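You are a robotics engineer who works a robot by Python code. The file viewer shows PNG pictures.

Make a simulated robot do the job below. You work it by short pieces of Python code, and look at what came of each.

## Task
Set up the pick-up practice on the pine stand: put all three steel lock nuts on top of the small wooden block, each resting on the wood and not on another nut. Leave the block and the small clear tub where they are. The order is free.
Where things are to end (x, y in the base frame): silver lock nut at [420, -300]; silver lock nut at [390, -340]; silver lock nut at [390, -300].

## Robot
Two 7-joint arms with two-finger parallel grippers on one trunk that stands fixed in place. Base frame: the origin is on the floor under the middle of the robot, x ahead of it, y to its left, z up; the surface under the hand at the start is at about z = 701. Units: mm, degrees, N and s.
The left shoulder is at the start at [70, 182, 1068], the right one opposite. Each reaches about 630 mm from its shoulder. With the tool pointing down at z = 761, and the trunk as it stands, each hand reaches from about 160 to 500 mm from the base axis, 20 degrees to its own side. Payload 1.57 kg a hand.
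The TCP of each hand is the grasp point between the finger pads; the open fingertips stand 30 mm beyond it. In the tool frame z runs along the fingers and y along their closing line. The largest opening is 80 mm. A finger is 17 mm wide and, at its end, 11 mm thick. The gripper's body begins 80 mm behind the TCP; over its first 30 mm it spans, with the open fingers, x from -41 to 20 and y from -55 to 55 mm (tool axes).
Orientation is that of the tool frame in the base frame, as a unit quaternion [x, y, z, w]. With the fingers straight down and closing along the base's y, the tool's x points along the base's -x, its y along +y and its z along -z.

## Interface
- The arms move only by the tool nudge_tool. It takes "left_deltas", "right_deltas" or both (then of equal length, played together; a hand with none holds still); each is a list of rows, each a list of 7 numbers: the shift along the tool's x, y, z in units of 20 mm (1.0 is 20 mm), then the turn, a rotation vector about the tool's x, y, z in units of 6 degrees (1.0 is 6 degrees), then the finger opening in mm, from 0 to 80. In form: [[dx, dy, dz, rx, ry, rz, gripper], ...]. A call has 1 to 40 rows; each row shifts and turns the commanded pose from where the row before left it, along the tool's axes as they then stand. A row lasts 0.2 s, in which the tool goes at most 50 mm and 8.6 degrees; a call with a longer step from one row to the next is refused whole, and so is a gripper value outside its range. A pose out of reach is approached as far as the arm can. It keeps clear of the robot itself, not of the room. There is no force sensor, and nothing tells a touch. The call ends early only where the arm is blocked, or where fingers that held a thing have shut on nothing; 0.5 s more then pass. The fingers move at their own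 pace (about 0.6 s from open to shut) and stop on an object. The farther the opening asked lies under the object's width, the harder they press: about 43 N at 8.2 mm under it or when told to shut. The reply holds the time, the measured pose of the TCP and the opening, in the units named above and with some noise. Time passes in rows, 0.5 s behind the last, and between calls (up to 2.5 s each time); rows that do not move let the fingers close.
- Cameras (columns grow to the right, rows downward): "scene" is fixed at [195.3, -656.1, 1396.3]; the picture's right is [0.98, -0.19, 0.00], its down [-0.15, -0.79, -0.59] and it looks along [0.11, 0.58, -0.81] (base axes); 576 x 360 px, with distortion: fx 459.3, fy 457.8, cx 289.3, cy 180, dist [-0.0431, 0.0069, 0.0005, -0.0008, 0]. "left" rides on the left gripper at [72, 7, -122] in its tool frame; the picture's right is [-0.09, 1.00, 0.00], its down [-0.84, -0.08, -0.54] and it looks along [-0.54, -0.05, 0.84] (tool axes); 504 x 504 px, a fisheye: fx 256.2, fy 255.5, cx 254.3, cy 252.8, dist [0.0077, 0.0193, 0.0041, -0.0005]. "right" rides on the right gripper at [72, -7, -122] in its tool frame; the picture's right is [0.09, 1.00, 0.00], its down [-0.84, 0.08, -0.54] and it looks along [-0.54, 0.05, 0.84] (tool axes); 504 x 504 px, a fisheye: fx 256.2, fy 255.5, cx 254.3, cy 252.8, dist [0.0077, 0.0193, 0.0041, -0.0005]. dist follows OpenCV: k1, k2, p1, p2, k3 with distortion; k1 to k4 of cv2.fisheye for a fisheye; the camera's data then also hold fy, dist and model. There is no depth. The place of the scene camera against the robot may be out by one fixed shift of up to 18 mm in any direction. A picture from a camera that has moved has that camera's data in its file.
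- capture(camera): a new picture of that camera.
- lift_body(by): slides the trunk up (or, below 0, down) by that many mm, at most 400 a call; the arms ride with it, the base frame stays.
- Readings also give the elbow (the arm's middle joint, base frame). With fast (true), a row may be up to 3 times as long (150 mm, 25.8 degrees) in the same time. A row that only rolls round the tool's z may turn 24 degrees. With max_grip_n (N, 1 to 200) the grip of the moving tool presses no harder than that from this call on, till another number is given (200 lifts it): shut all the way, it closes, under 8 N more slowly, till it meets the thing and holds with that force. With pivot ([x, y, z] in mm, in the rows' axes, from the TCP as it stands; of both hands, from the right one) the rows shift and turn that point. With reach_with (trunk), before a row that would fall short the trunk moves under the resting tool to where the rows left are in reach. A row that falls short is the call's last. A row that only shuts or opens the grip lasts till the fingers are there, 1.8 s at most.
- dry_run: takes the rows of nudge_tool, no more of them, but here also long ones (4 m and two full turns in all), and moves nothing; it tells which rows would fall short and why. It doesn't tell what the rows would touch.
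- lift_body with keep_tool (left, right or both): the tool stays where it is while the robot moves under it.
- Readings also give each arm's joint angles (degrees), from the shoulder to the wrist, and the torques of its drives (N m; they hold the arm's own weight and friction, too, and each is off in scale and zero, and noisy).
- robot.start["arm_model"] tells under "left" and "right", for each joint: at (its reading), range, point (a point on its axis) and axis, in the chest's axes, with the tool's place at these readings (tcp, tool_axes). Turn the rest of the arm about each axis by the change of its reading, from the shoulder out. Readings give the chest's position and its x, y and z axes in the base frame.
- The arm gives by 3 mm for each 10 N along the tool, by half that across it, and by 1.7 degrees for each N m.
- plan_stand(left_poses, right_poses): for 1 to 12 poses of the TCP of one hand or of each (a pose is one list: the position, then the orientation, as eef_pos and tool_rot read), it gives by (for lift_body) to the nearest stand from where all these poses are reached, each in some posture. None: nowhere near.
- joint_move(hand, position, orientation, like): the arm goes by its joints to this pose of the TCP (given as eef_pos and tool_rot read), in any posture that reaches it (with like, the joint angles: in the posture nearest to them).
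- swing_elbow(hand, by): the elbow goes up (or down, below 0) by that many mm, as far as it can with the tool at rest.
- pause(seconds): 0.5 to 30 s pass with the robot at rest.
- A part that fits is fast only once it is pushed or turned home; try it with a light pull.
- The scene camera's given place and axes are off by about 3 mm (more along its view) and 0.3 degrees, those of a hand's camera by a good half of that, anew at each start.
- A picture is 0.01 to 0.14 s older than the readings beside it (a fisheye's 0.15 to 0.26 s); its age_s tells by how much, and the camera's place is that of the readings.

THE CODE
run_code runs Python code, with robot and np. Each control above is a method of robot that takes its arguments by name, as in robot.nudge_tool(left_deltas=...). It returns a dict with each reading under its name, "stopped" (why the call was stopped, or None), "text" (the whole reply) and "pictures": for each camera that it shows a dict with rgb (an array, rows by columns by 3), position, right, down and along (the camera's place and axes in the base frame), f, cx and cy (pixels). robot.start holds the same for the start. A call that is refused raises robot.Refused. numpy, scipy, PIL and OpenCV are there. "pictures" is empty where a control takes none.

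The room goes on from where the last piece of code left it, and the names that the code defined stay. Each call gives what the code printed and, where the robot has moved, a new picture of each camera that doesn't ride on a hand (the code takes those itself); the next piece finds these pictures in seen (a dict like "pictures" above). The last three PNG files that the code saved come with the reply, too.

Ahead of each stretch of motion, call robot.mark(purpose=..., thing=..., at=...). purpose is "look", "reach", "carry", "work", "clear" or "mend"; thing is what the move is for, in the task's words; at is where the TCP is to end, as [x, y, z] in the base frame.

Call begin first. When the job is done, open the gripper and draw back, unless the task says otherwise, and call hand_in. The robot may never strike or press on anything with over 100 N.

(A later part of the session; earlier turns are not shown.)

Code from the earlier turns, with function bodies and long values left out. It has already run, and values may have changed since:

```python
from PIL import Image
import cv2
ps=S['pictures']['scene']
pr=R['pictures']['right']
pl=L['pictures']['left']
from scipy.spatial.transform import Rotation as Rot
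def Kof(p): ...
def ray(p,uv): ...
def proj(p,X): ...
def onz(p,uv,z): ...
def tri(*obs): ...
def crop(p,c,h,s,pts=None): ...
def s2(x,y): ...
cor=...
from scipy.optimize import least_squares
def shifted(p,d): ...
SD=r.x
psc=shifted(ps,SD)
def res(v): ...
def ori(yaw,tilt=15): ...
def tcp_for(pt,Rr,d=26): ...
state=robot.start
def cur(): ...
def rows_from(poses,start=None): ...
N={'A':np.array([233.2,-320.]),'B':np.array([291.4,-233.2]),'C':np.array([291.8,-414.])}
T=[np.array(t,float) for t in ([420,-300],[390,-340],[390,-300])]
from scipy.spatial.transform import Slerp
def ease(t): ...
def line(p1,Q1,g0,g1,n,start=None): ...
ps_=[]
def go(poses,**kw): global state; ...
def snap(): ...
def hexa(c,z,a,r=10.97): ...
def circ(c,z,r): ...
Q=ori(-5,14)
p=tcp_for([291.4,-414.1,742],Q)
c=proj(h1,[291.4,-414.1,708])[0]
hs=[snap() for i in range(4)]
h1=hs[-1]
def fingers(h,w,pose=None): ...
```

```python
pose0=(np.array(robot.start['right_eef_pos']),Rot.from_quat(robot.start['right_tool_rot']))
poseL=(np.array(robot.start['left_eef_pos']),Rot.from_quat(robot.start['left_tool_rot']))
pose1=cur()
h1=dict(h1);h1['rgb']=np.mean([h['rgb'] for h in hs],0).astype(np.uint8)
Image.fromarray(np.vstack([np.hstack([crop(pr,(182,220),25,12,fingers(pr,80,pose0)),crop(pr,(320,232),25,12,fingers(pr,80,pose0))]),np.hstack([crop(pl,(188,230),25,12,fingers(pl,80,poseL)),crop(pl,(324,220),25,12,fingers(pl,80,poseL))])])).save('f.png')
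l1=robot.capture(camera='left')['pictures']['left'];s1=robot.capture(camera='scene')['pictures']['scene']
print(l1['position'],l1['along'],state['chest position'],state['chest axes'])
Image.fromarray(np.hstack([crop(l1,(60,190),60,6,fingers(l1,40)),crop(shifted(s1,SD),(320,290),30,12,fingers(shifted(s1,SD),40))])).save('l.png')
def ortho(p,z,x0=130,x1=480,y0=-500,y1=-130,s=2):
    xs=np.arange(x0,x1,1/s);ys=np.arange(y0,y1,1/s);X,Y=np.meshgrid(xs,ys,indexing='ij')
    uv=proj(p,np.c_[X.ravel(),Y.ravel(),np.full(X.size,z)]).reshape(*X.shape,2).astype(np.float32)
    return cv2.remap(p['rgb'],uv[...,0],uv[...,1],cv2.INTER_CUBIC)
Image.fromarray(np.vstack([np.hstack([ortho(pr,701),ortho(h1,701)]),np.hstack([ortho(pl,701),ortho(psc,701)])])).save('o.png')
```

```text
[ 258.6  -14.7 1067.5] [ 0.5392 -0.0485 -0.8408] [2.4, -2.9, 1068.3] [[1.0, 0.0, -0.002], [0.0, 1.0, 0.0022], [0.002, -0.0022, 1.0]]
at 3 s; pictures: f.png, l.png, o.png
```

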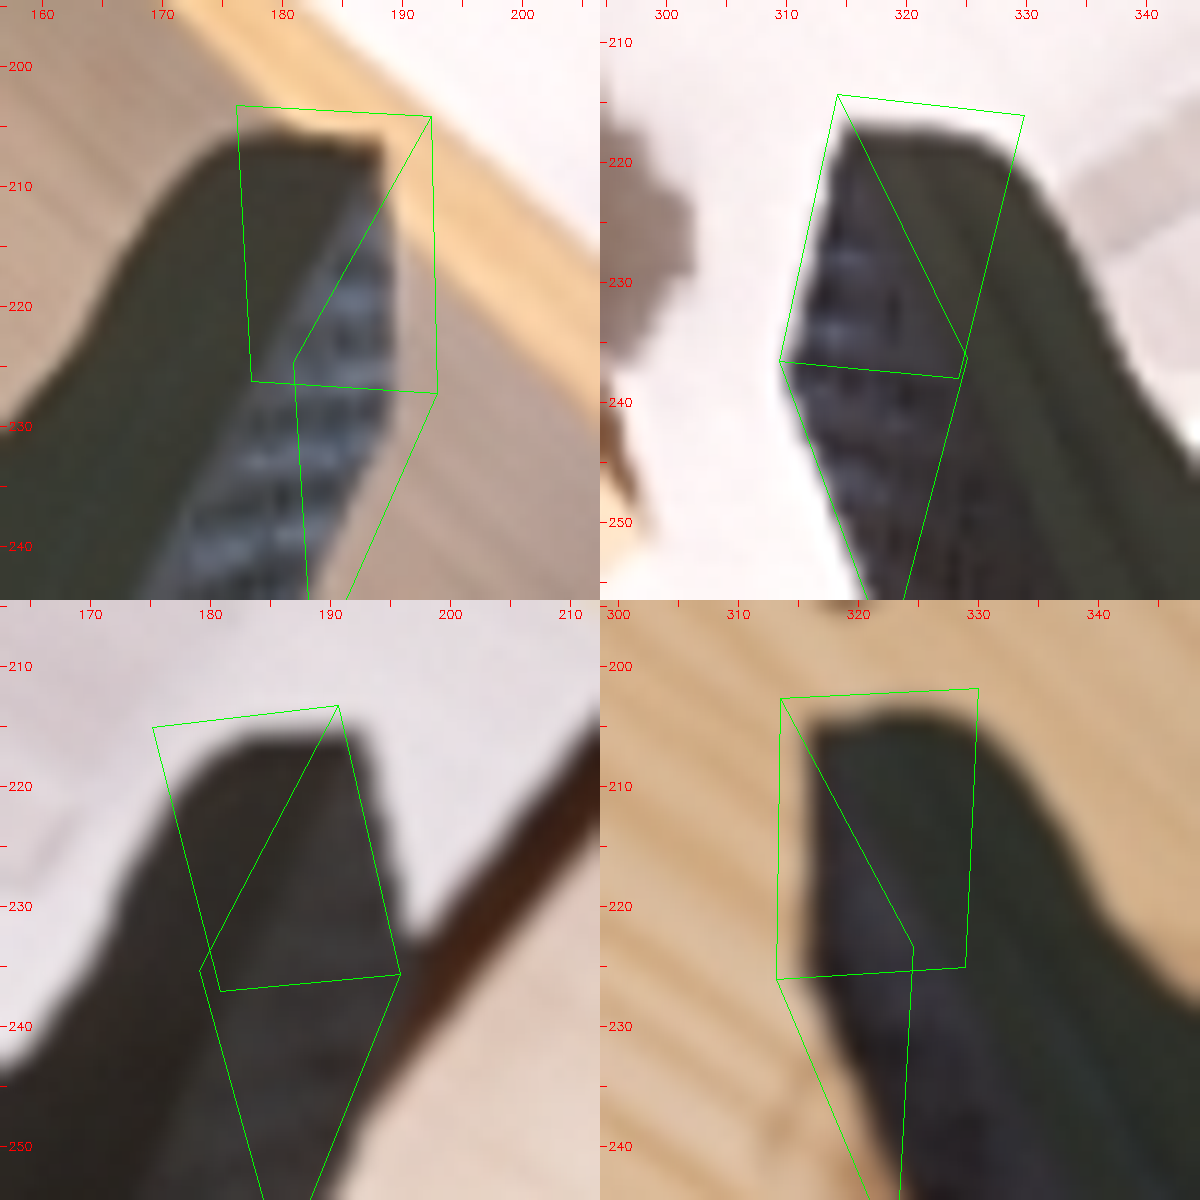

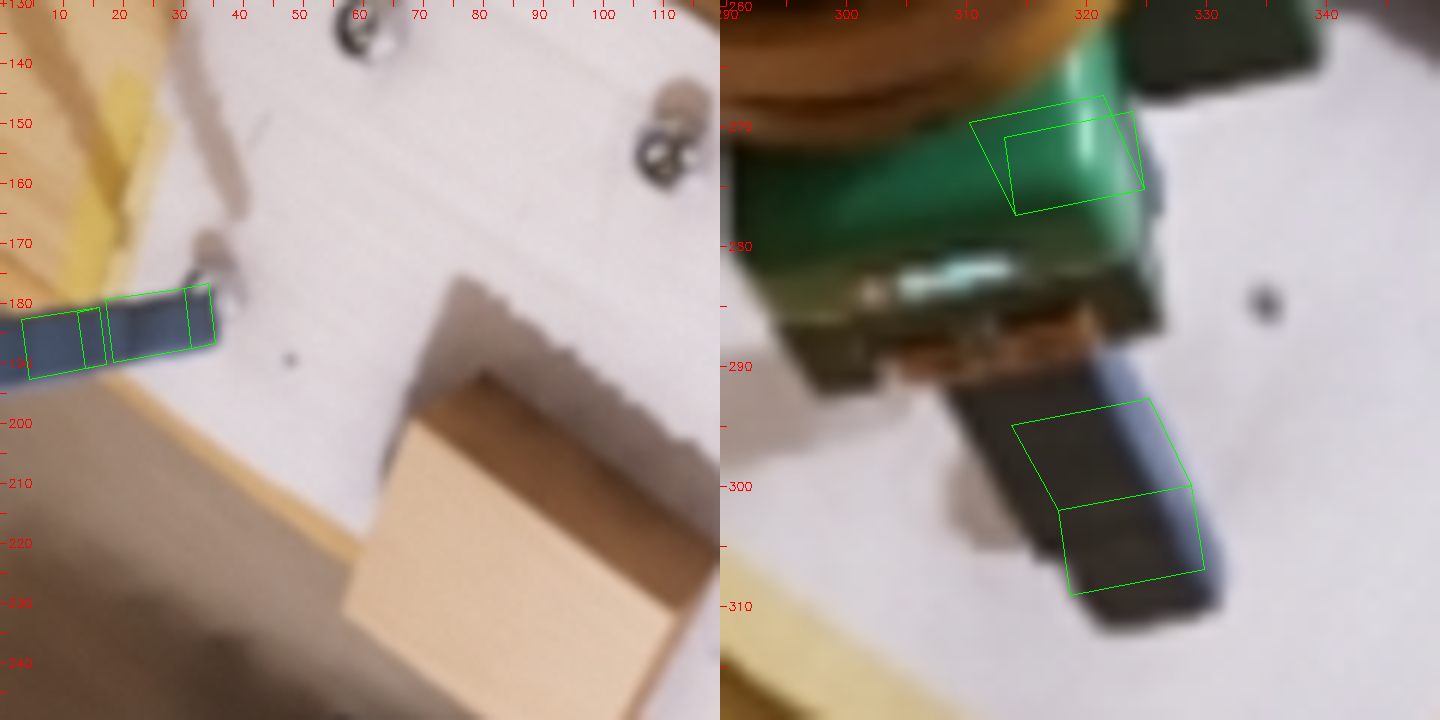

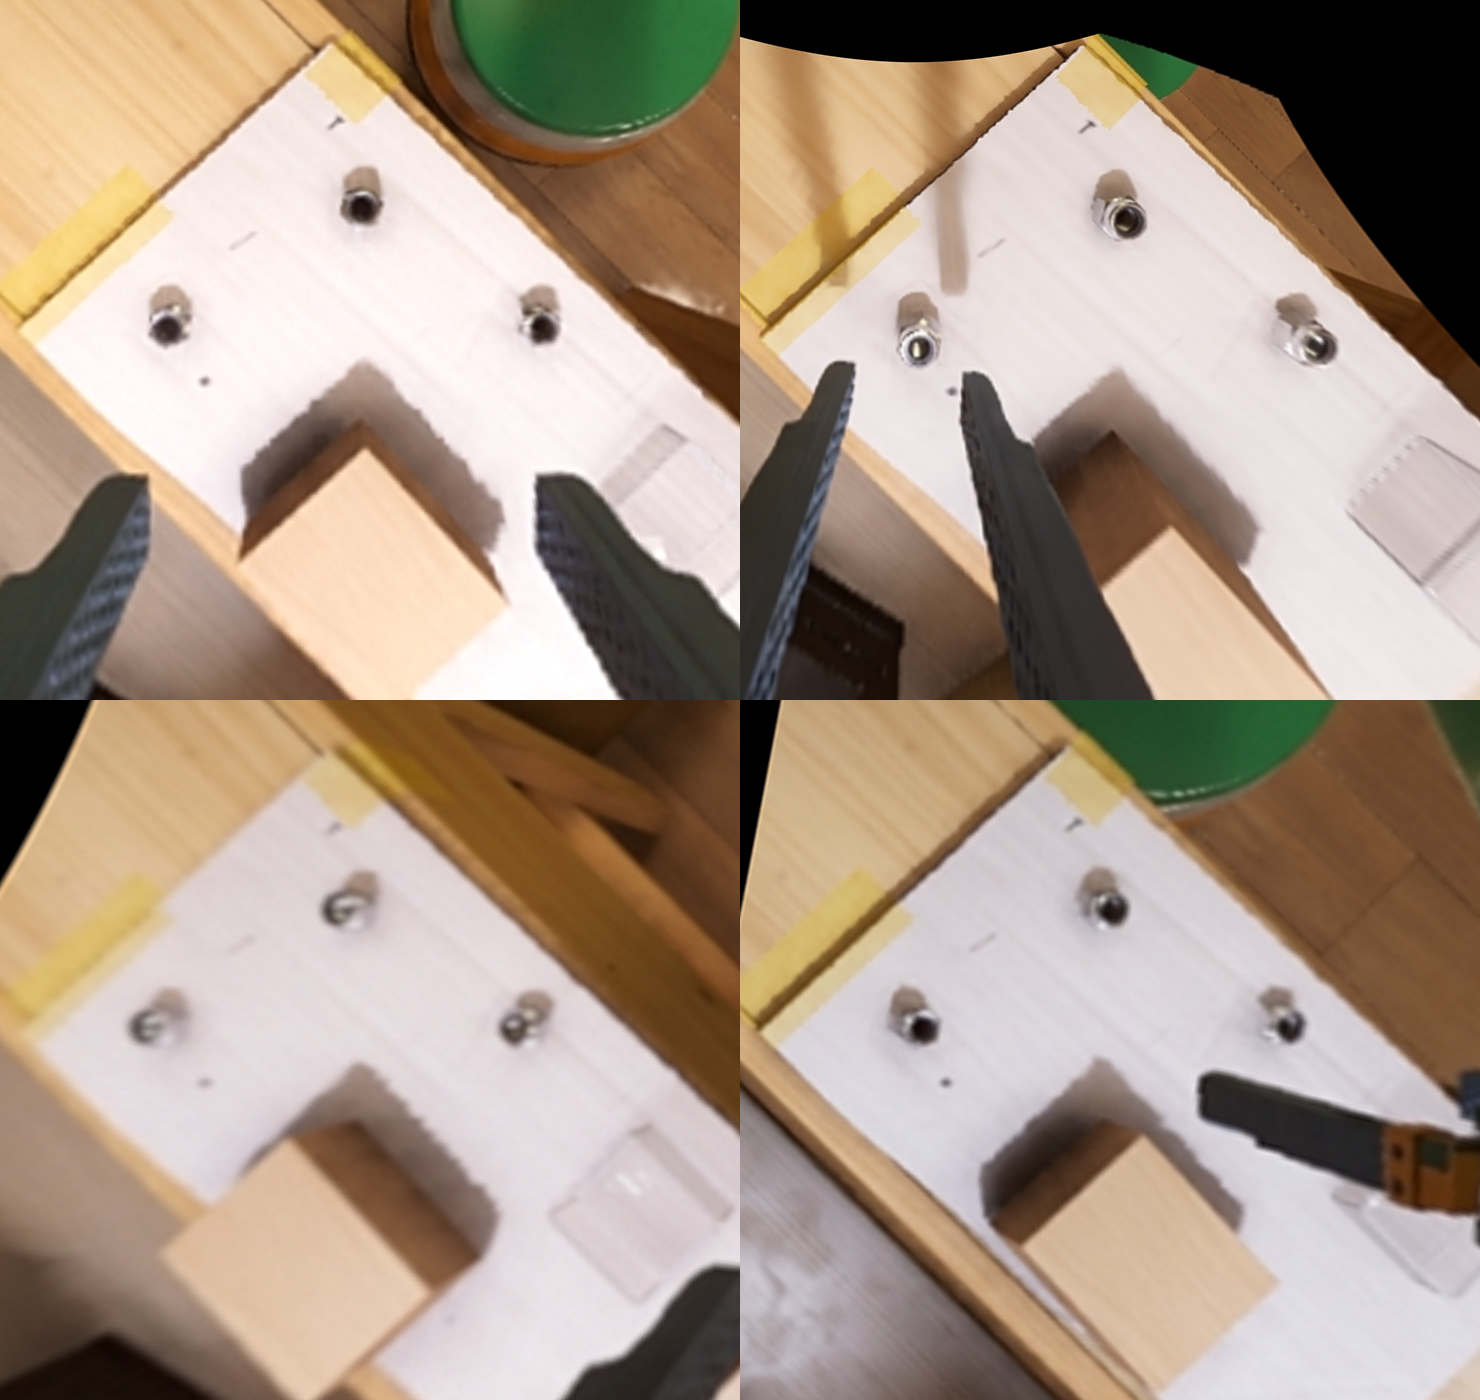

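```python
views={'pr':pr,'h1':h1,'pl':pl,'ps':psc}
O={k:cv2.GaussianBlur(ortho(v,701).astype(np.float32),(0,0),1.5) for k,v in views.items()}
feats={'T':((336,123),(347,127),11),'dot':((205,381),(211,391),8),'dash':((243,241),(251,248),18),'tape1':((357,122),(370,127),11),'tape2':((172,213),(179,219),11),'sh1':((364,362),(378,371),20),'sh2':((503,517),(517,527),12)}
OB=[]
def o2px(k,c): return proj(views[k],[130+c[1]/2,-500+c[0]/2,701])[0]
for n,(a,b,h) in feats.items():
    t=O['pr'][a[1]-h:a[1]+h+1,a[0]-h:a[0]+h+1];OB.append(('pr',n,o2px('pr',a)));o=[]
    for k in ('h1','pl','ps'):
        c=b if k=='h1' else a;m=6
        r=cv2.matchTemplate(O[k][c[1]-h-m:c[1]+h+m+1,c[0]-h-m:c[0]+h+m+1],t,cv2.TM_CCOEFF_NORMED)
        r2=cv2.resize(r,None,fx=9,fy=9,interpolation=cv2.INTER_CUBIC);_,mx,_,loc=cv2.minMaxLoc(r2)
        cc=np.array(c)+(np.array(loc)-4)/9-m;o.append((k,round(mx,2),(cc-a).round(1)))
        if mx>.8: OB.append((k,n,o2px(k,cc)))
    print(n,o)
for i,(a,b,c) in enumerate(cor): OB+= [('ps',f'b{i}',a),('pr',f'b{i}',b),('pl',f'b{i}',c)]
OB+=[('h1','b0',o2px('h1',(430,526))),('h1','low',o2px('h1',(372,430))),('pr','low',(260,194)),('pl','low',(81,191))]
names=sorted({o[1] for o in OB})
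X0={n:onz(pr,[o[2] for o in OB if o[0]=='pr' and o[1]==n][0],740 if n[0]=='b' else 701) for n in names}
def corr(p,v):
    q=dict(p);M=np.stack([p['right'],p['down'],p['along']],1)
    q['position']=p['position']+M@v[:3];M2=M@Rot.from_rotvec(v[3:6],degrees=True).as_matrix()
    q['right'],q['down'],q['along']=M2.T;q['f']=p['f']*(1+v[6]/100);q['fy']=p['fy']*(1+v[6]/100);return q
FO=[('pr',pose0,[1,-40.1],(188.3,206.3)),('pr',pose0,[-1,-40.1],(189.3,229)),('pr',pose0,[1,40.1],(314.8,217)),('pr',pose0,[-1,40.1],(310,238)),
('h1',pose1,[1,-20],(219.3,208.3)),('h1',pose1,[1,20],(284.5,213.5)),('h1',pose1,[-1,20],(280.7,235)),
('pl',poseL,[1,-40],(192.7,215)),('pl',poseL,[1,40],(315.7,204.3)),('pl',poseL,[-1,40],(315.5,227))]
def ba(fs,show=True):
    def f(v):
        cr,cl,cs=v[:7],v[7:14],v[14:21];zp,zb,hw,tz=v[21:25]
        C={'pr':corr(pr,cr),'h1':corr(h1,cr),'pl':corr(pl,cl),'ps':corr(ps,cs)}
        nz=v[25:43].reshape(3,6)
        for k,e in zip(('pr','h1','pl'),nz): C[k]=corr(C[k],np.r_[e,0])
        P={n:np.r_[v[43+2*i:45+2*i],zb if n[0]=='b' else zp] for i,n in enumerate(names)}
        r=[(proj(C[k],P[n])[0]-u)/.4 for k,n,u in OB]
        Cf={'pr':corr(pr,cr),'h1':corr(h1,cr),'pl':corr(pl,cl)}
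        r+=[(proj(Cf[k],ps_[0]+ps_[1].apply([a[0]*hw,a[1],tz]))[0]-u)/.6 for k,ps_,a,u in FO]
        r+=[(proj(C['ps'],pose1[0]+pose1[1].apply([0,-30.5,tz-2]))[0]-(326,311.2))/1.]
        r+=[cr/[1.7,1.7,4,.17,.17,.17,fs],cl/[1.7,1.7,4,.17,.17,.17,fs],cs/[10,10,11,.3,.3,.3,fs],[(hw-8.5)/.5,(tz-30)/.7],(nz/[.3,.3,.3,.08,.08,.08]).ravel()]
        return np.concatenate(r)
    r=least_squares(f,np.r_[np.zeros(21),701,740,8.5,30,np.zeros(18),np.concatenate([X0[n][:2] for n in names])])
    sd=np.sqrt(np.diag(np.linalg.inv(r.jac.T@r.jac)))
    print('cost',round(2*r.cost),len(r.fun)-len(r.x),'\n',r.x[:21].reshape(3,7).round(2),r.x[21:25].round(1),sd[21:25].round(1))
    print({n:r.x[43+2*i:45+2*i].round(1).tolist() for i,n in enumerate(names)})
    return r.x
np.set_printoptions(suppress=True)
v0=ba(.01);v1=ba(.7)
```

```text
T [('h1', 1.0, array([11.4,  4.2])), ('pl', 0.91, array([-2.4,  6.3])), ('ps', 0.99, array([-1.4,  1.7]))]
dot [('h1', 0.93, array([ 6.6, 10.3])), ('pl', 0.97, array([-0.2,  1.4])), ('ps', 1.0, array([1.3, 1.4]))]
dash [('h1', 0.97, array([8.7, 7.4])), ('pl', 0.91, array([-0.7,  3.6])), ('ps', 0.99, array([0.4, 1.6]))]
tape1 [('h1', 0.99, array([12.6,  4.6])), ('pl', 0.98, array([-2.6,  6.3])), ('ps', 0.99, array([-0.6,  1.8]))]
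tape2 [('h1', 0.91, array([4.4, 7.3])), ('pl', 0.97, array([1.3, 4.4])), ('ps', 1.0, array([-0.4,  3.2]))]
sh1 [('h1', 0.99, array([10.3,  9.6])), ('pl', 0.99, array([-3.7,  1.8])), ('ps', 0.98, array([-2.6, -0.9]))]
sh2 [('h1', 0.98, array([14.3, 11.6])), ('pl', 0.99, array([-5.2,  0.3])), ('ps', 0.99, array([-0.4, -3.6]))]
cost 53 84 
 [[ 0.66 -2.38  4.38 -0.25  0.13  0.03  0.  ]
 [-1.25 -0.26  0.12  0.07 -0.03 -0.08  0.  ]
 [-2.47 15.99 -0.12 -0.01  0.34  0.19 -0.  ]] [706.4 743.3   8.   29.3] [1.  1.  0.1 0.6]
{'T': [194.9, -330.4], 'b0': [337.7, -318.4], 'b1': [388.3, -374.2], 'b2': [457.7, -311.5], 'b3': [406.4, -255.7], 'dash': [252.1, -375.3], 'dot': [319.9, -394.0], 'low': [338.1, -318.4], 'sh1': [310.5, -317.1], 'sh2': [385.7, -248.9], 'tape1': [194.5, -320.0], 'tape2': [238.8, -410.5]}
cost 50 84 
 [[ 0.71 -2.37  3.55 -0.22  0.12  0.03  0.59]
 [-1.16 -0.31 -0.32  0.08 -0.07 -0.07  0.27]
 [-2.26 16.02  1.35 -0.03  0.34  0.21 -0.03]] [706.  743.    8.   29.4] [1.  1.  0.1 0.6]
{'T': [195.2, -330.3], 'b0': [337.8, -318.4], 'b1': [388.3, -374.2], 'b2': [457.7, -311.6], 'b3': [406.5, -255.9], 'dash': [252.3, -375.3], 'dot': [320.1, -393.9], 'low': [338.3, -318.5], 'sh1': [310.7, -317.2], 'sh2': [385.8, -249.2], 'tape1': [194.8, -319.9], 'tape2': [239.0, -410.4]}
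at 3 s; pictures: none, as the robot has not moved
```

```python
V=(v0+v1)/2;CR=V[:7];ZP=706.2;ZB=743.3
h1c=corr(h1,CR);prc=corr(pr,CR);psc=corr(ps,V[14:21])
for k,a,b,c in (('C',(194.7,159.5),(258.3,202),(320.3,294.3)),('A',(268.7,121.3),(404.3,138.8),(273.5,248.5)),('B',(326,171.8),(461,214),(297,200.5))):
    X,e=tri((prc,a),(h1c,b),(psc,c));print(k,X.round(1),e)
def nutov(h,xy,a,z0,r=10.97,hh=10,H=13.5,half=24,s=10):
    c=proj(h,[*xy,z0+7])[0]
    return np.vstack([crop(h,c,half,s),crop(h,c,half,s,[proj(h,hexa(xy,z0,a,r)),proj(h,hexa(xy,z0+hh,a,r)),proj(h,circ(xy,z0+H,r*.72))])])
NC=onz(h1c,(258.3,202),ZP+13)[:2];NA=onz(h1c,(404.3,138.8),ZP+13)[:2];NB=onz(h1c,(461,214),ZP+13)[:2];print(NC,NA,NB)
Image.fromarray(np.hstack([nutov(h1c,NC,55,ZP),nutov(h1c,NA,40,ZP),nutov(h1c,NB,46,ZP)])).save('n.png')
```

```text
C [ 291.7 -409.7  718.5] [0.4, 0.2, 0.4]
A [ 235.  -319.3  720.3] [0.6, 0.2, 0.5]
B [ 292.  -233.2  716.2] [0.9, 0.5, 1.3]
[ 290.94360694 -409.59734409] [ 235.46753381 -318.78532615] [ 289.32411616 -237.40364694]
at 3 s; pictures: n.png
```

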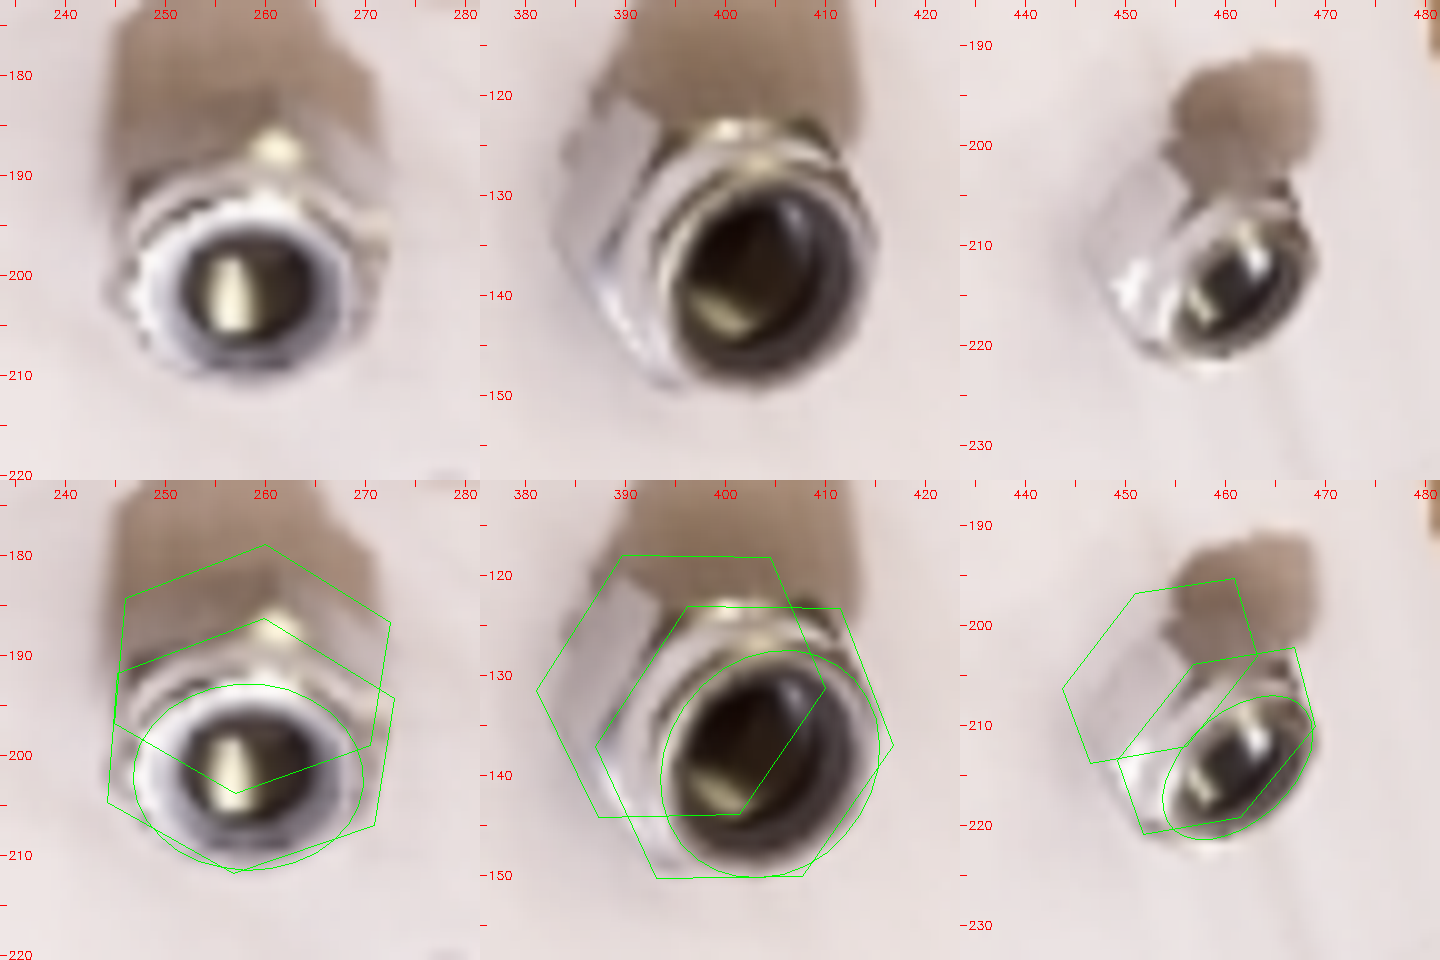

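```python
def snapc(n=3):
    hs=[snap() for i in range(n)];h=dict(hs[-1]);h['rgb']=np.mean([x['rgb'] for x in hs],0).astype(np.uint8);return corr(h,CR)
ZG=713.3
Q=ori(-9,14);p=tcp_for([291.7,-409.7,ZG],Q)
robot.mark(purpose='reach',thing='silver lock nut',at=p.tolist())
go(line(p,Q,40,32,4)+[(p,Q,32),(p,Q,0)],max_grip_n=20)
gp=cur();h2=snapc()
Image.fromarray(crop(h2,(252,225),50,10)).save('n.png')
```

```text
stopped None pos [ 284.5 -406.2  738.9] err [-1.   2.5  0.4] [-0.1 -0.5  0.2] w 18.3 q [24.0, 96.4, -64.6, 103.3, 78.2, -35.7, 24.8] tq [1.67, 4.91, 2.46, -0.08, 0.03, -0.01, 0.05] elbow [78.7, -401.9, 1076.3]
at 5 s; pictures: scene, n.png
```

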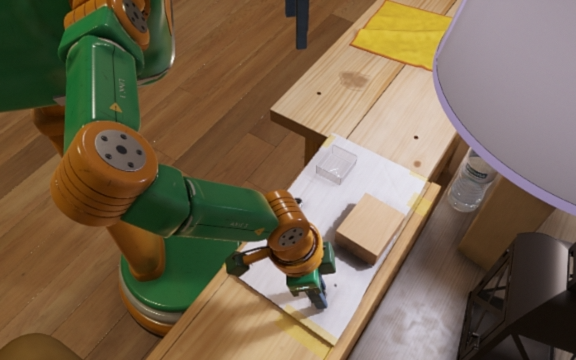

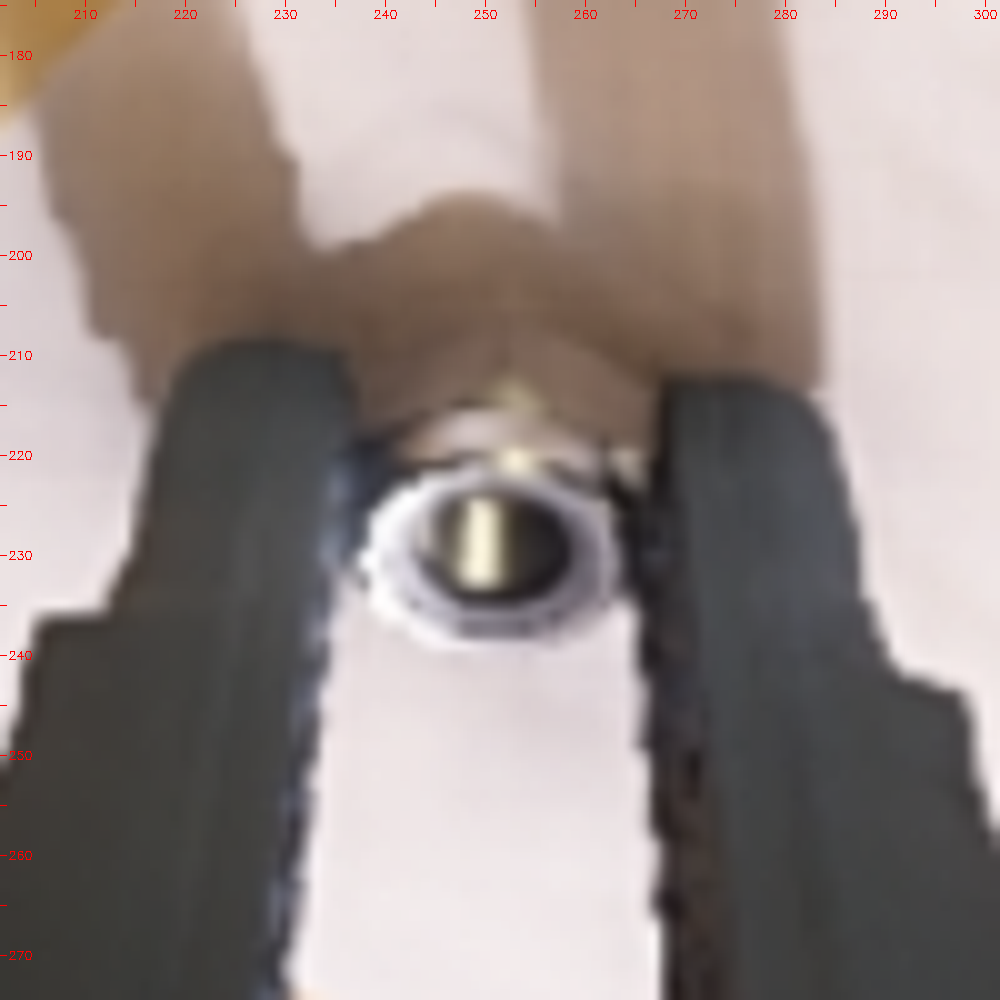

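```python
def arc(p1,Q1,z0,z1,n,g0,g1=None,start=None,gwin=(0,1)):
    p0,Q0=start or cur();g1=g0 if g1 is None else g1
    C=np.array([p0,[p0[0],p0[1],z0],[p0[0],p0[1],z0],[p1[0],p1[1],z1],[p1[0],p1[1],z1],p1])
    from math import comb
    u=np.linspace(0,1,400);B=sum(comb(5,i)*(u**i*(1-u)**(5-i))[:,None]*C[i] for i in range(6))
    s=np.r_[0,np.cumsum(np.linalg.norm(np.diff(B,axis=0),axis=1))];sl=Slerp([0,1],Rot.concatenate([Q0,Q1]));out=[]
    for t in np.arange(1,n+1)/n:
        q=np.array([np.interp(ease(t)*s[-1],s,B[:,j]) for j in range(3)])
        fr=min(1,np.linalg.norm((q-p0)[:2])/np.linalg.norm((p1-p0)[:2]))
        out.append((q,sl(fr),g0+(g1-g0)*float(np.clip((t-gwin[0])/(gwin[1]-gwin[0]),0,1))))
    return out
nt=onz(h2,(250.7,230),ZP+12.3);print(nt)
off=gp[1].inv().apply(np.r_[nt[:2],ZP]-gp[0]);print(off)
Q=ori(-9,14.4);pl1=np.r_[T[0],ZB]-Q.apply(off)
path=arc(pl1+[0,0,12],Q,810,808,9,0)
for a in path: print(a[0].round())
robot.mark(purpose='carry',thing='silver lock nut',at=pl1.tolist())
go(path)
h3=snapc()
BT=np.array([[*V[43+2*names.index(f'b{i}'):45+2*names.index(f'b{i}')],ZB] for i in range(4)])
Image.fromarray(crop(h3,(240,200),110,5,[proj(h3,BT),proj(h3,[*T[0],ZB])])).save('n.png')
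```

```text
[ 291.32059044 -408.7358193   718.5       ]
[ 1.300445   -1.44283033 33.44350336]
[ 285. -406.  747.]
[ 285. -405.  767.]
[ 296. -396.  792.]
[ 322. -375.  803.]
[ 350. -351.  806.]
[ 376. -329.  806.]
[ 399. -310.  804.]
[ 412. -298.  795.]
[ 413. -297.  788.]
stopped None pos [ 413.7 -296.9  787.2] err [ 0.4  0.6 -0.8] [-0.   0.1 -0. ] w 18.2 q [44.4, 58.8, -46.9, 94.7, 60.0, -81.9, 36.0] tq [5.32, 2.64, 3.17, 0.88, -0.25, 0.02, 0.09] elbow [172.1, -361.2, 988.6]
at 8 s; pictures: scene, n.png
```

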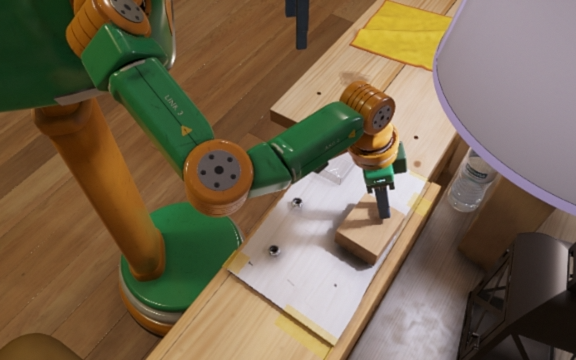

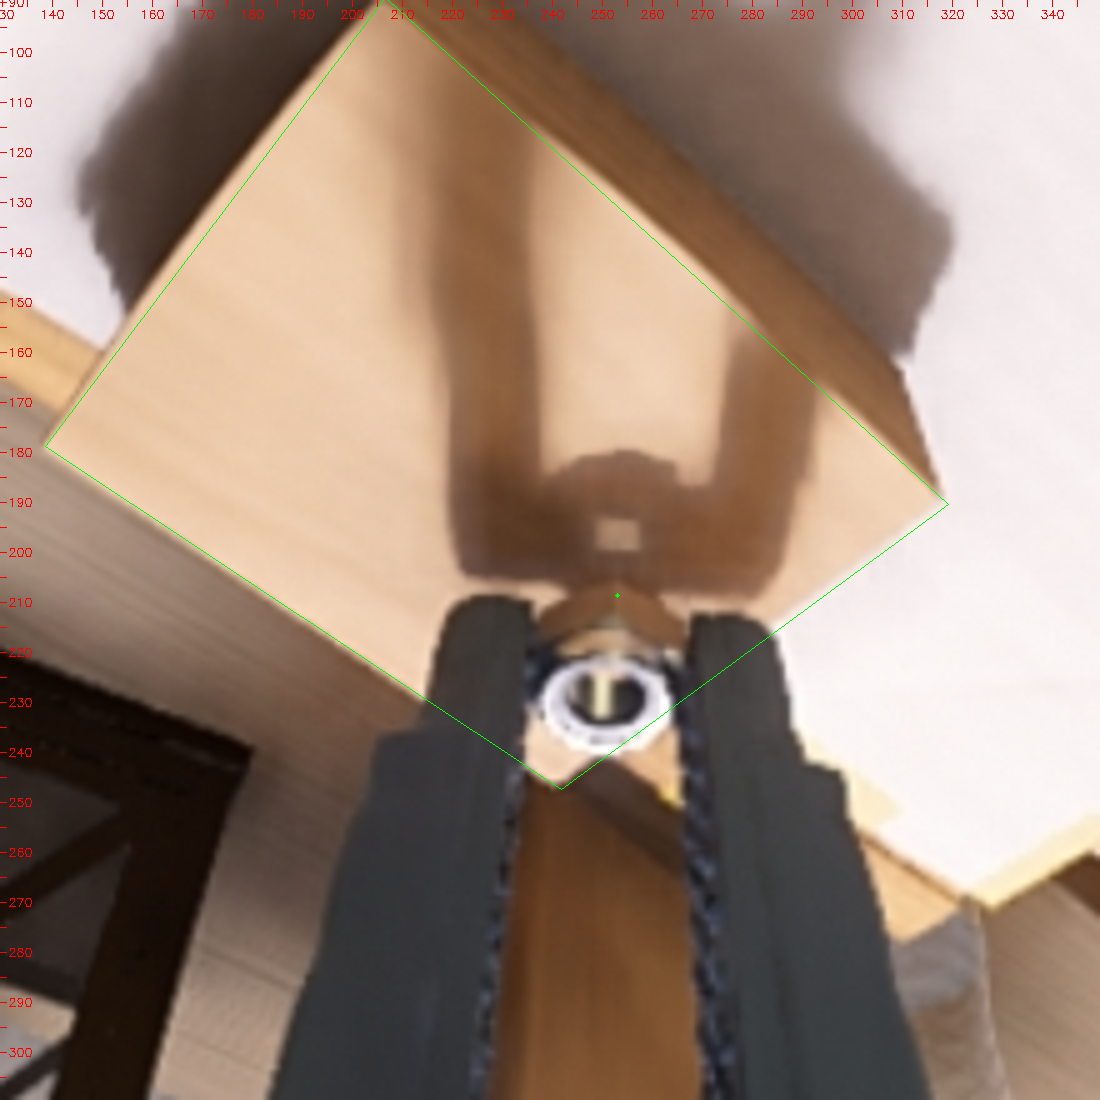

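```python
p=pl1+[0,0,-0.3]
go(line(p,Q,0,0,3))
robot.mark(purpose='clear',thing='silver lock nut',at=p.tolist())
state=robot.nudge_tool(right_deltas=[[0,0,0,0,0,0,32]]);print(state['right_eef_pos'],state['right_gripper_width'])
h4=snapc()
Image.fromarray(crop(h4,(252,225),50,10)).save('n.png')
QA=ori(-20,9);pA=tcp_for([235,-319.1,ZG],QA)
path=arc(pA+[0,0,22],QA,808,805,10,32,36)
for a in path: print(a[0].round())
print(robot.dry_run(right_deltas=rows_from(path))['text'])
```

```text
stopped None pos [ 413.7 -299.4  777.4] err [ 0.4 -1.9  1.7] [-0.   0.1 -0. ] w 18.2 q [43.1, 58.3, -47.4, 93.3, 59.2, -79.8, 35.4] tq [4.53, 3.33, 3.17, 0.49, -0.19, -0.04, 0.03] elbow [169.6, -358.8, 981.9]
[412.5, -300.6, 776.5] 32.3
[ 412. -301.  783.]
[ 404. -301.  796.]
[ 380. -304.  802.]
[ 350. -306.  804.]
[ 317. -310.  804.]
[ 285. -313.  802.]
[ 255. -315.  797.]
[ 235. -317.  784.]
[ 231. -318.  767.]
[ 231. -318.  761.]
every row is in reach
at 9 s; pictures: scene, n.png
```

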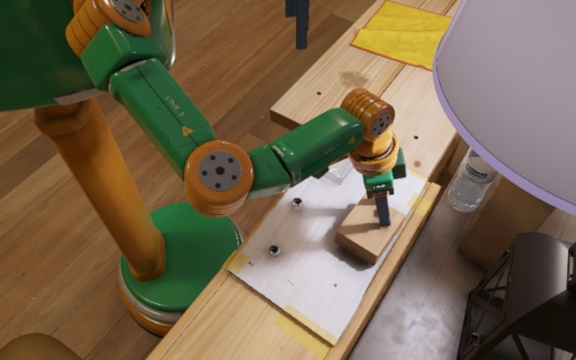

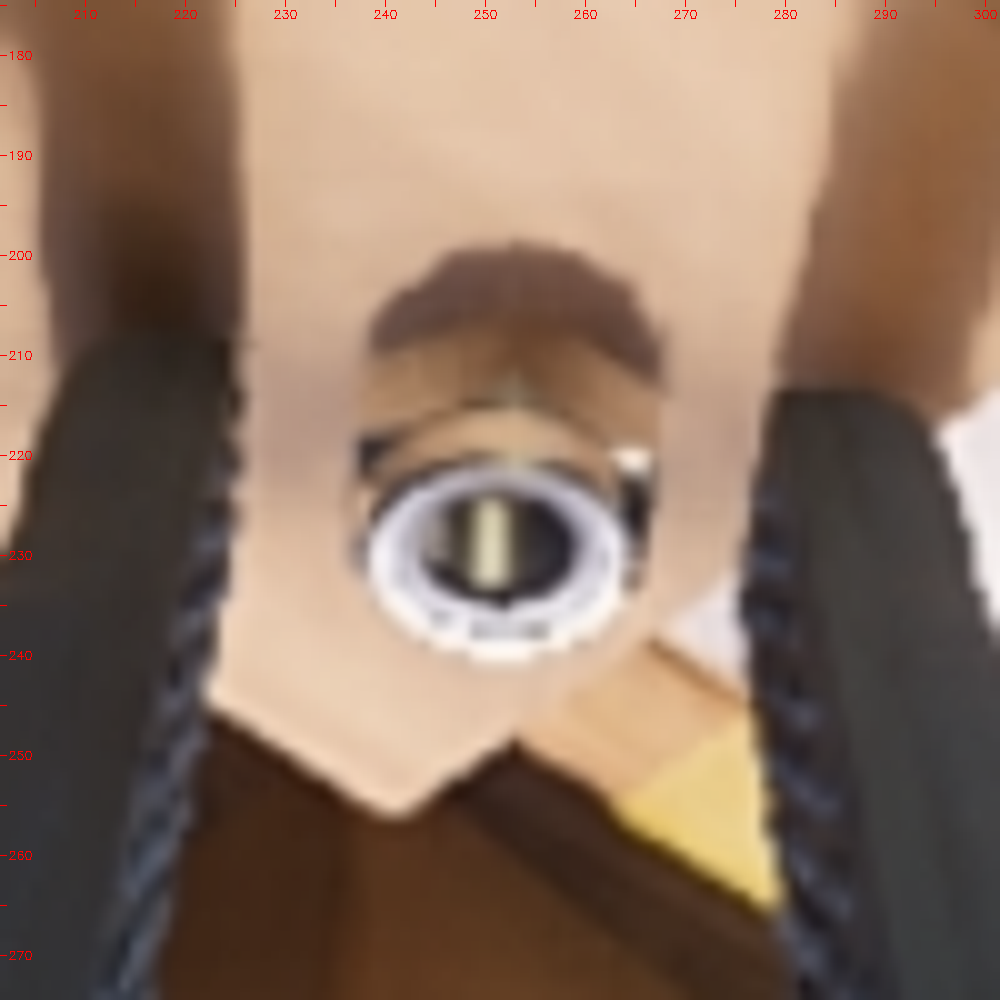

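```python
print(onz(h4,(251.2,230.3),ZB+12.3))
path=arc(pA+[0,0,22],QA,810,805,9,32,36)
robot.mark(purpose='reach',thing='silver lock nut',at=pA.tolist())
go(path)
h5=snapc()
Image.fromarray(h5['rgb']).resize((1008,1008),Image.LANCZOS).save('r.png')
Image.fromarray(nutov(h5,[235,-319.1],40,ZP,r=10.7,hh=8.5,H=12.3)).save('n.png')
```

```text
[ 419.34397366 -302.39487751  755.6       ]
stopped None pos [ 230.2 -315.3  761.3] err [-1.   2.4  0.3] [ 0.1  0.1 -0.1] w 35.1 q [21.2, 101.4, -62.5, 135.0, 55.8, -50.7, 71.1] tq [1.38, 4.72, 2.18, 0.25, -0.05, 0.0, 0.01] elbow [70.9, -398.8, 1094.5]
at 11 s; pictures: scene, r.png, n.png
```

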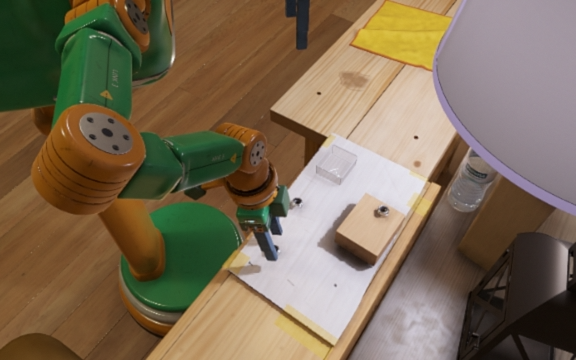

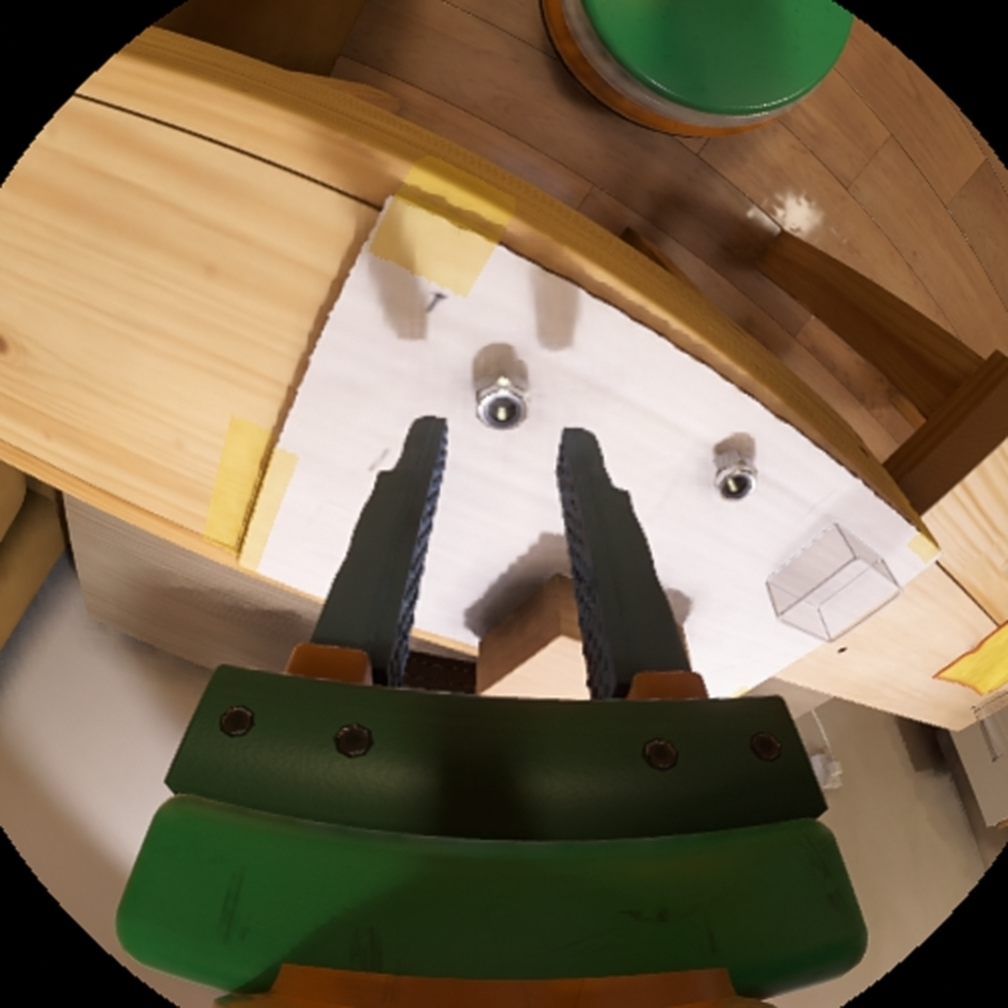

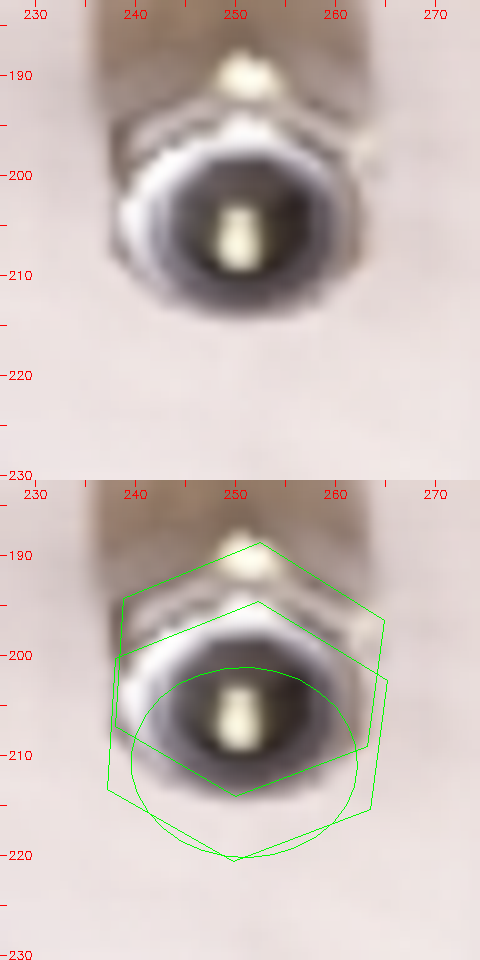

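```python
Image.fromarray(np.hstack([ortho(h1c,ZP),ortho(h5,ZP)])).save('o.png')
MAP={n:np.r_[V[43+2*i:45+2*i],ZB if n[0]=='b' else ZP] for i,n in enumerate(names)}
def locate(h,ref,pts,m=16):
    A=cv2.GaussianBlur(ortho(ref,ZP).astype(np.float32),(0,0),1.2);B=cv2.GaussianBlur(ortho(h,ZP).astype(np.float32),(0,0),1.2);P=[];U=[]
    for n,xy,hh in pts:
        a=np.round([(xy[1]+500)*2,(xy[0]-130)*2]).astype(int)
        t=A[a[1]-hh:a[1]+hh+1,a[0]-hh:a[0]+hh+1]
        r=cv2.matchTemplate(B[a[1]-hh-m:a[1]+hh+m+1,a[0]-hh-m:a[0]+hh+m+1],t,cv2.TM_CCOEFF_NORMED)
        _,mx,_,loc=cv2.minMaxLoc(cv2.resize(r,None,fx=9,fy=9,interpolation=cv2.INTER_CUBIC));d=(np.array(loc)-4)/9-m
        print(n,round(mx,2),(d[::-1]/2).round(1))
        if mx>.88:
            X=np.array([130+a[1]/2,-500+a[0]/2,ZP]);P.append(X);U.append(proj(h,X+[d[1]/2,d[0]/2,0])[0])
    return P,U
def solvepose(h,P,U):
    p,Q=cur()
    def cam(v):
        Rr=Rot.from_rotvec(v[3:],degrees=True);q=dict(h);q['position']=p+v[:3]+Rr.apply(h['position']-p)
        for k in('right','down','along'): q[k]=Rr.apply(h[k])
        return q
    r=least_squares(lambda v:np.r_[(proj(cam(v),P)-U).ravel()/.6,v/[4,4,4,.5,.5,.5]],np.zeros(6))
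    print('hand offset',r.x.round(2),'sd',np.sqrt(np.diag(np.linalg.inv(r.jac.T@r.jac))).round(2),'res',r.fun.round(1));return r.x,cam(r.x)
P,U=locate(h5,h1c,[('T',MAP['T'],11),('tape1',MAP['tape1'],11),('tape2',MAP['tape2'],11),('low',MAP['low'],10),('corner',(154,-331),10)])
P+=[MAP['b0']];U+=[(281.5,317)]
dv,h5c=solvepose(h5,P,U)
print(onz(h5c,(250.3,205.3),ZP+12.3),onz(h5,(250.3,205.3),ZP+12.3),tri((h5c,(250.3,205.3)),(h1c,(404.3,138.8)),(prc,(268.7,121.3))))
print('B',tri((h5c,(367,242)),(h1c,(461,214)),(prc,(326,171.8))))
```

```text
T 0.58 [-3.9  0.8]
tape1 1.0 [-3.7  0.2]
tape2 0.91 [-5.2  3. ]
low 0.98 [-8.2 -0.2]
corner 0.77 [ 3.1 -3.2]
hand offset [ 2.38  0.37  4.6   0.09 -0.11 -0.01] sd [0.52 0.5  0.97 0.38 0.41 0.2 ] res [ 0.2 -0.2 -0.1  0.5  1.  -0.  -1.1 -0.   0.6  0.1  1.2  0.2 -0.2 -0. ]
[ 235.71976996 -318.71353722  718.5       ] [ 230.57209419 -318.31148445  718.5       ] (array([ 234.95683287, -318.92256346,  719.57949722]), [0.4, 0.4, 0.6])
B (array([ 291.24477783, -234.84949876,  717.35223363]), [0.5, 0.5, 0.3])
at 11 s; pictures: o.png
```

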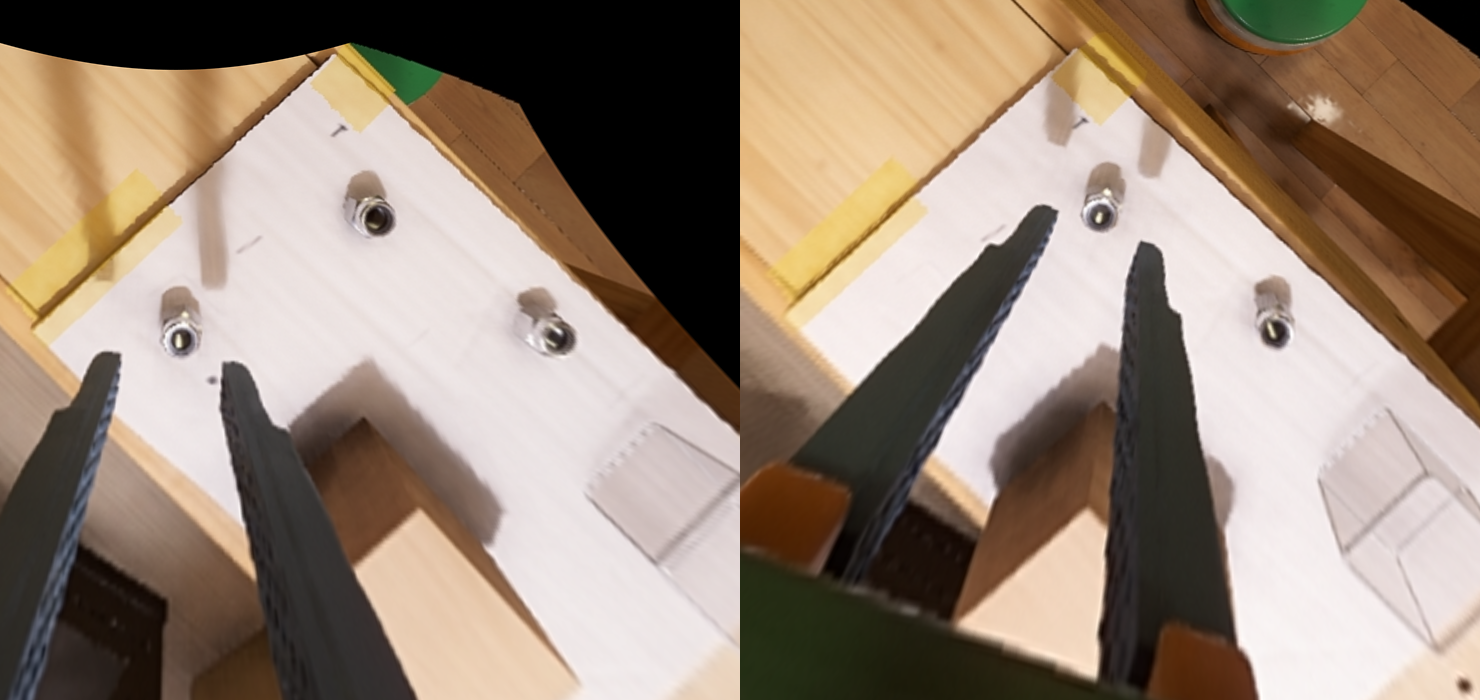

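```python
h5b=snapc();print(h5b['position'],h5['position'],h5b['along'],h5['along'])
P,U=locate(h5b,h1c,[('tape1',MAP['tape1'],11),('tape2',MAP['tape2'],11),('low',MAP['low'],10)],m=20)
Image.fromarray(np.hstack([crop(h5b,(250,205),24,10),crop(h5b,(282,303),24,10),crop(h5b,(367,237),24,10)])).save('n.png')
dv,h5c=solvepose(h5b,P,U)
```

```text
[ 144.79070374 -291.40701067  866.25339874] [ 144.79070374 -291.40701067  866.25339874] [ 0.64384297 -0.17769565 -0.74416109] [ 0.64384297 -0.17769565 -0.74416109]
tape1 1.0 [-3.7  0.2]
tape2 0.91 [-5.2  2.9]
low 0.98 [-8.2 -0.3]
hand offset [ 2.2   0.78  4.87 -0.04 -0.08  0.13] sd [0.55 0.56 1.15 0.41 0.41 0.22] res [-0.   0.1 -0.2 -0.   0.3  0.1  0.6  0.2  1.2 -0.1 -0.2  0.3]
at 11 s; pictures: n.png
```

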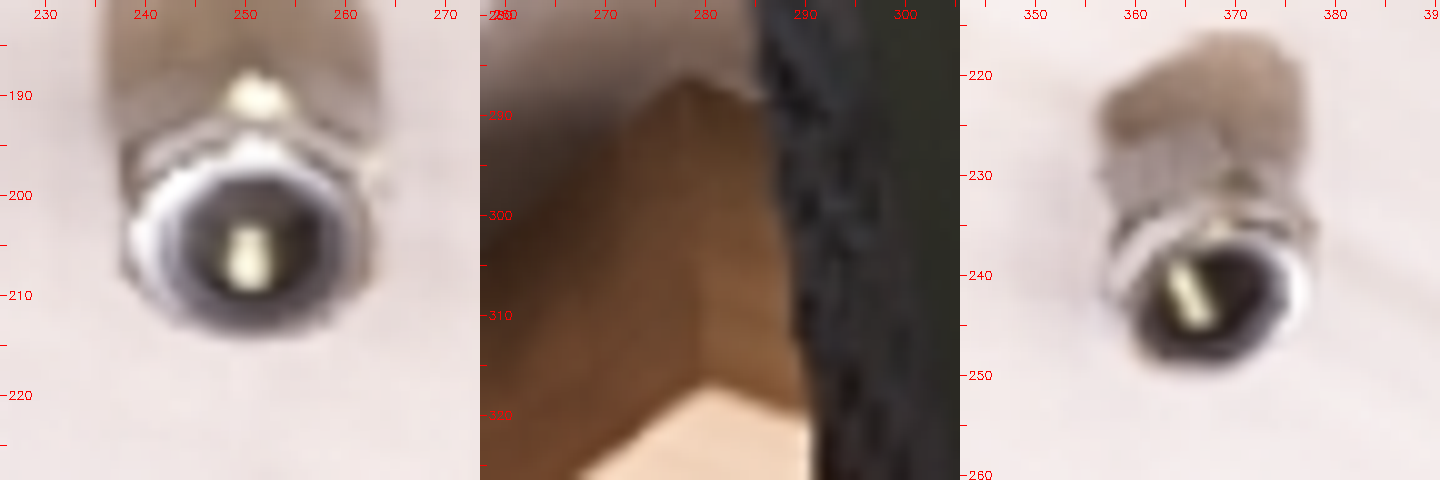

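```python
state=robot.pause(seconds=0.5);print(state['right_eef_pos'],state['right_tool_rot'],state['time'])
h5b=snapc();print(h5b['position'],h5['position'])
P,U=locate(h5b,h1c,[('tape1',MAP['tape1'],11),('tape2',MAP['tape2'],11),('low',MAP['low'],10)],m=20)
Image.fromarray(np.hstack([crop(h5b,(250,205),24,10),crop(h5b,(282,303),24,10),crop(h5b,(367,237),24,10)])).save('n.png')
dv,h5c=solvepose(h5b,P,U)
```

```text
[230.1, -315.4, 761.8] [0.174, 0.982, -0.013, 0.076] 11.7
[ 145.08549314 -292.00533586  865.05171083] [ 144.79070374 -291.40701067  866.25339874]
tape1 1.0 [-1.4 -1.7]
tape2 0.91 [-1.7 -0.8]
low 0.98 [-2.3 -1.7]
hand offset [ 1.01  1.88  1.21 -0.04  0.04 -0.02] sd [0.54 0.54 1.14 0.41 0.41 0.22] res [ 0.1  0.1 -0.2  0.   0.1 -0.1  0.3  0.5  0.3 -0.1  0.1 -0. ]
at 12 s; pictures: scene, n.png
```

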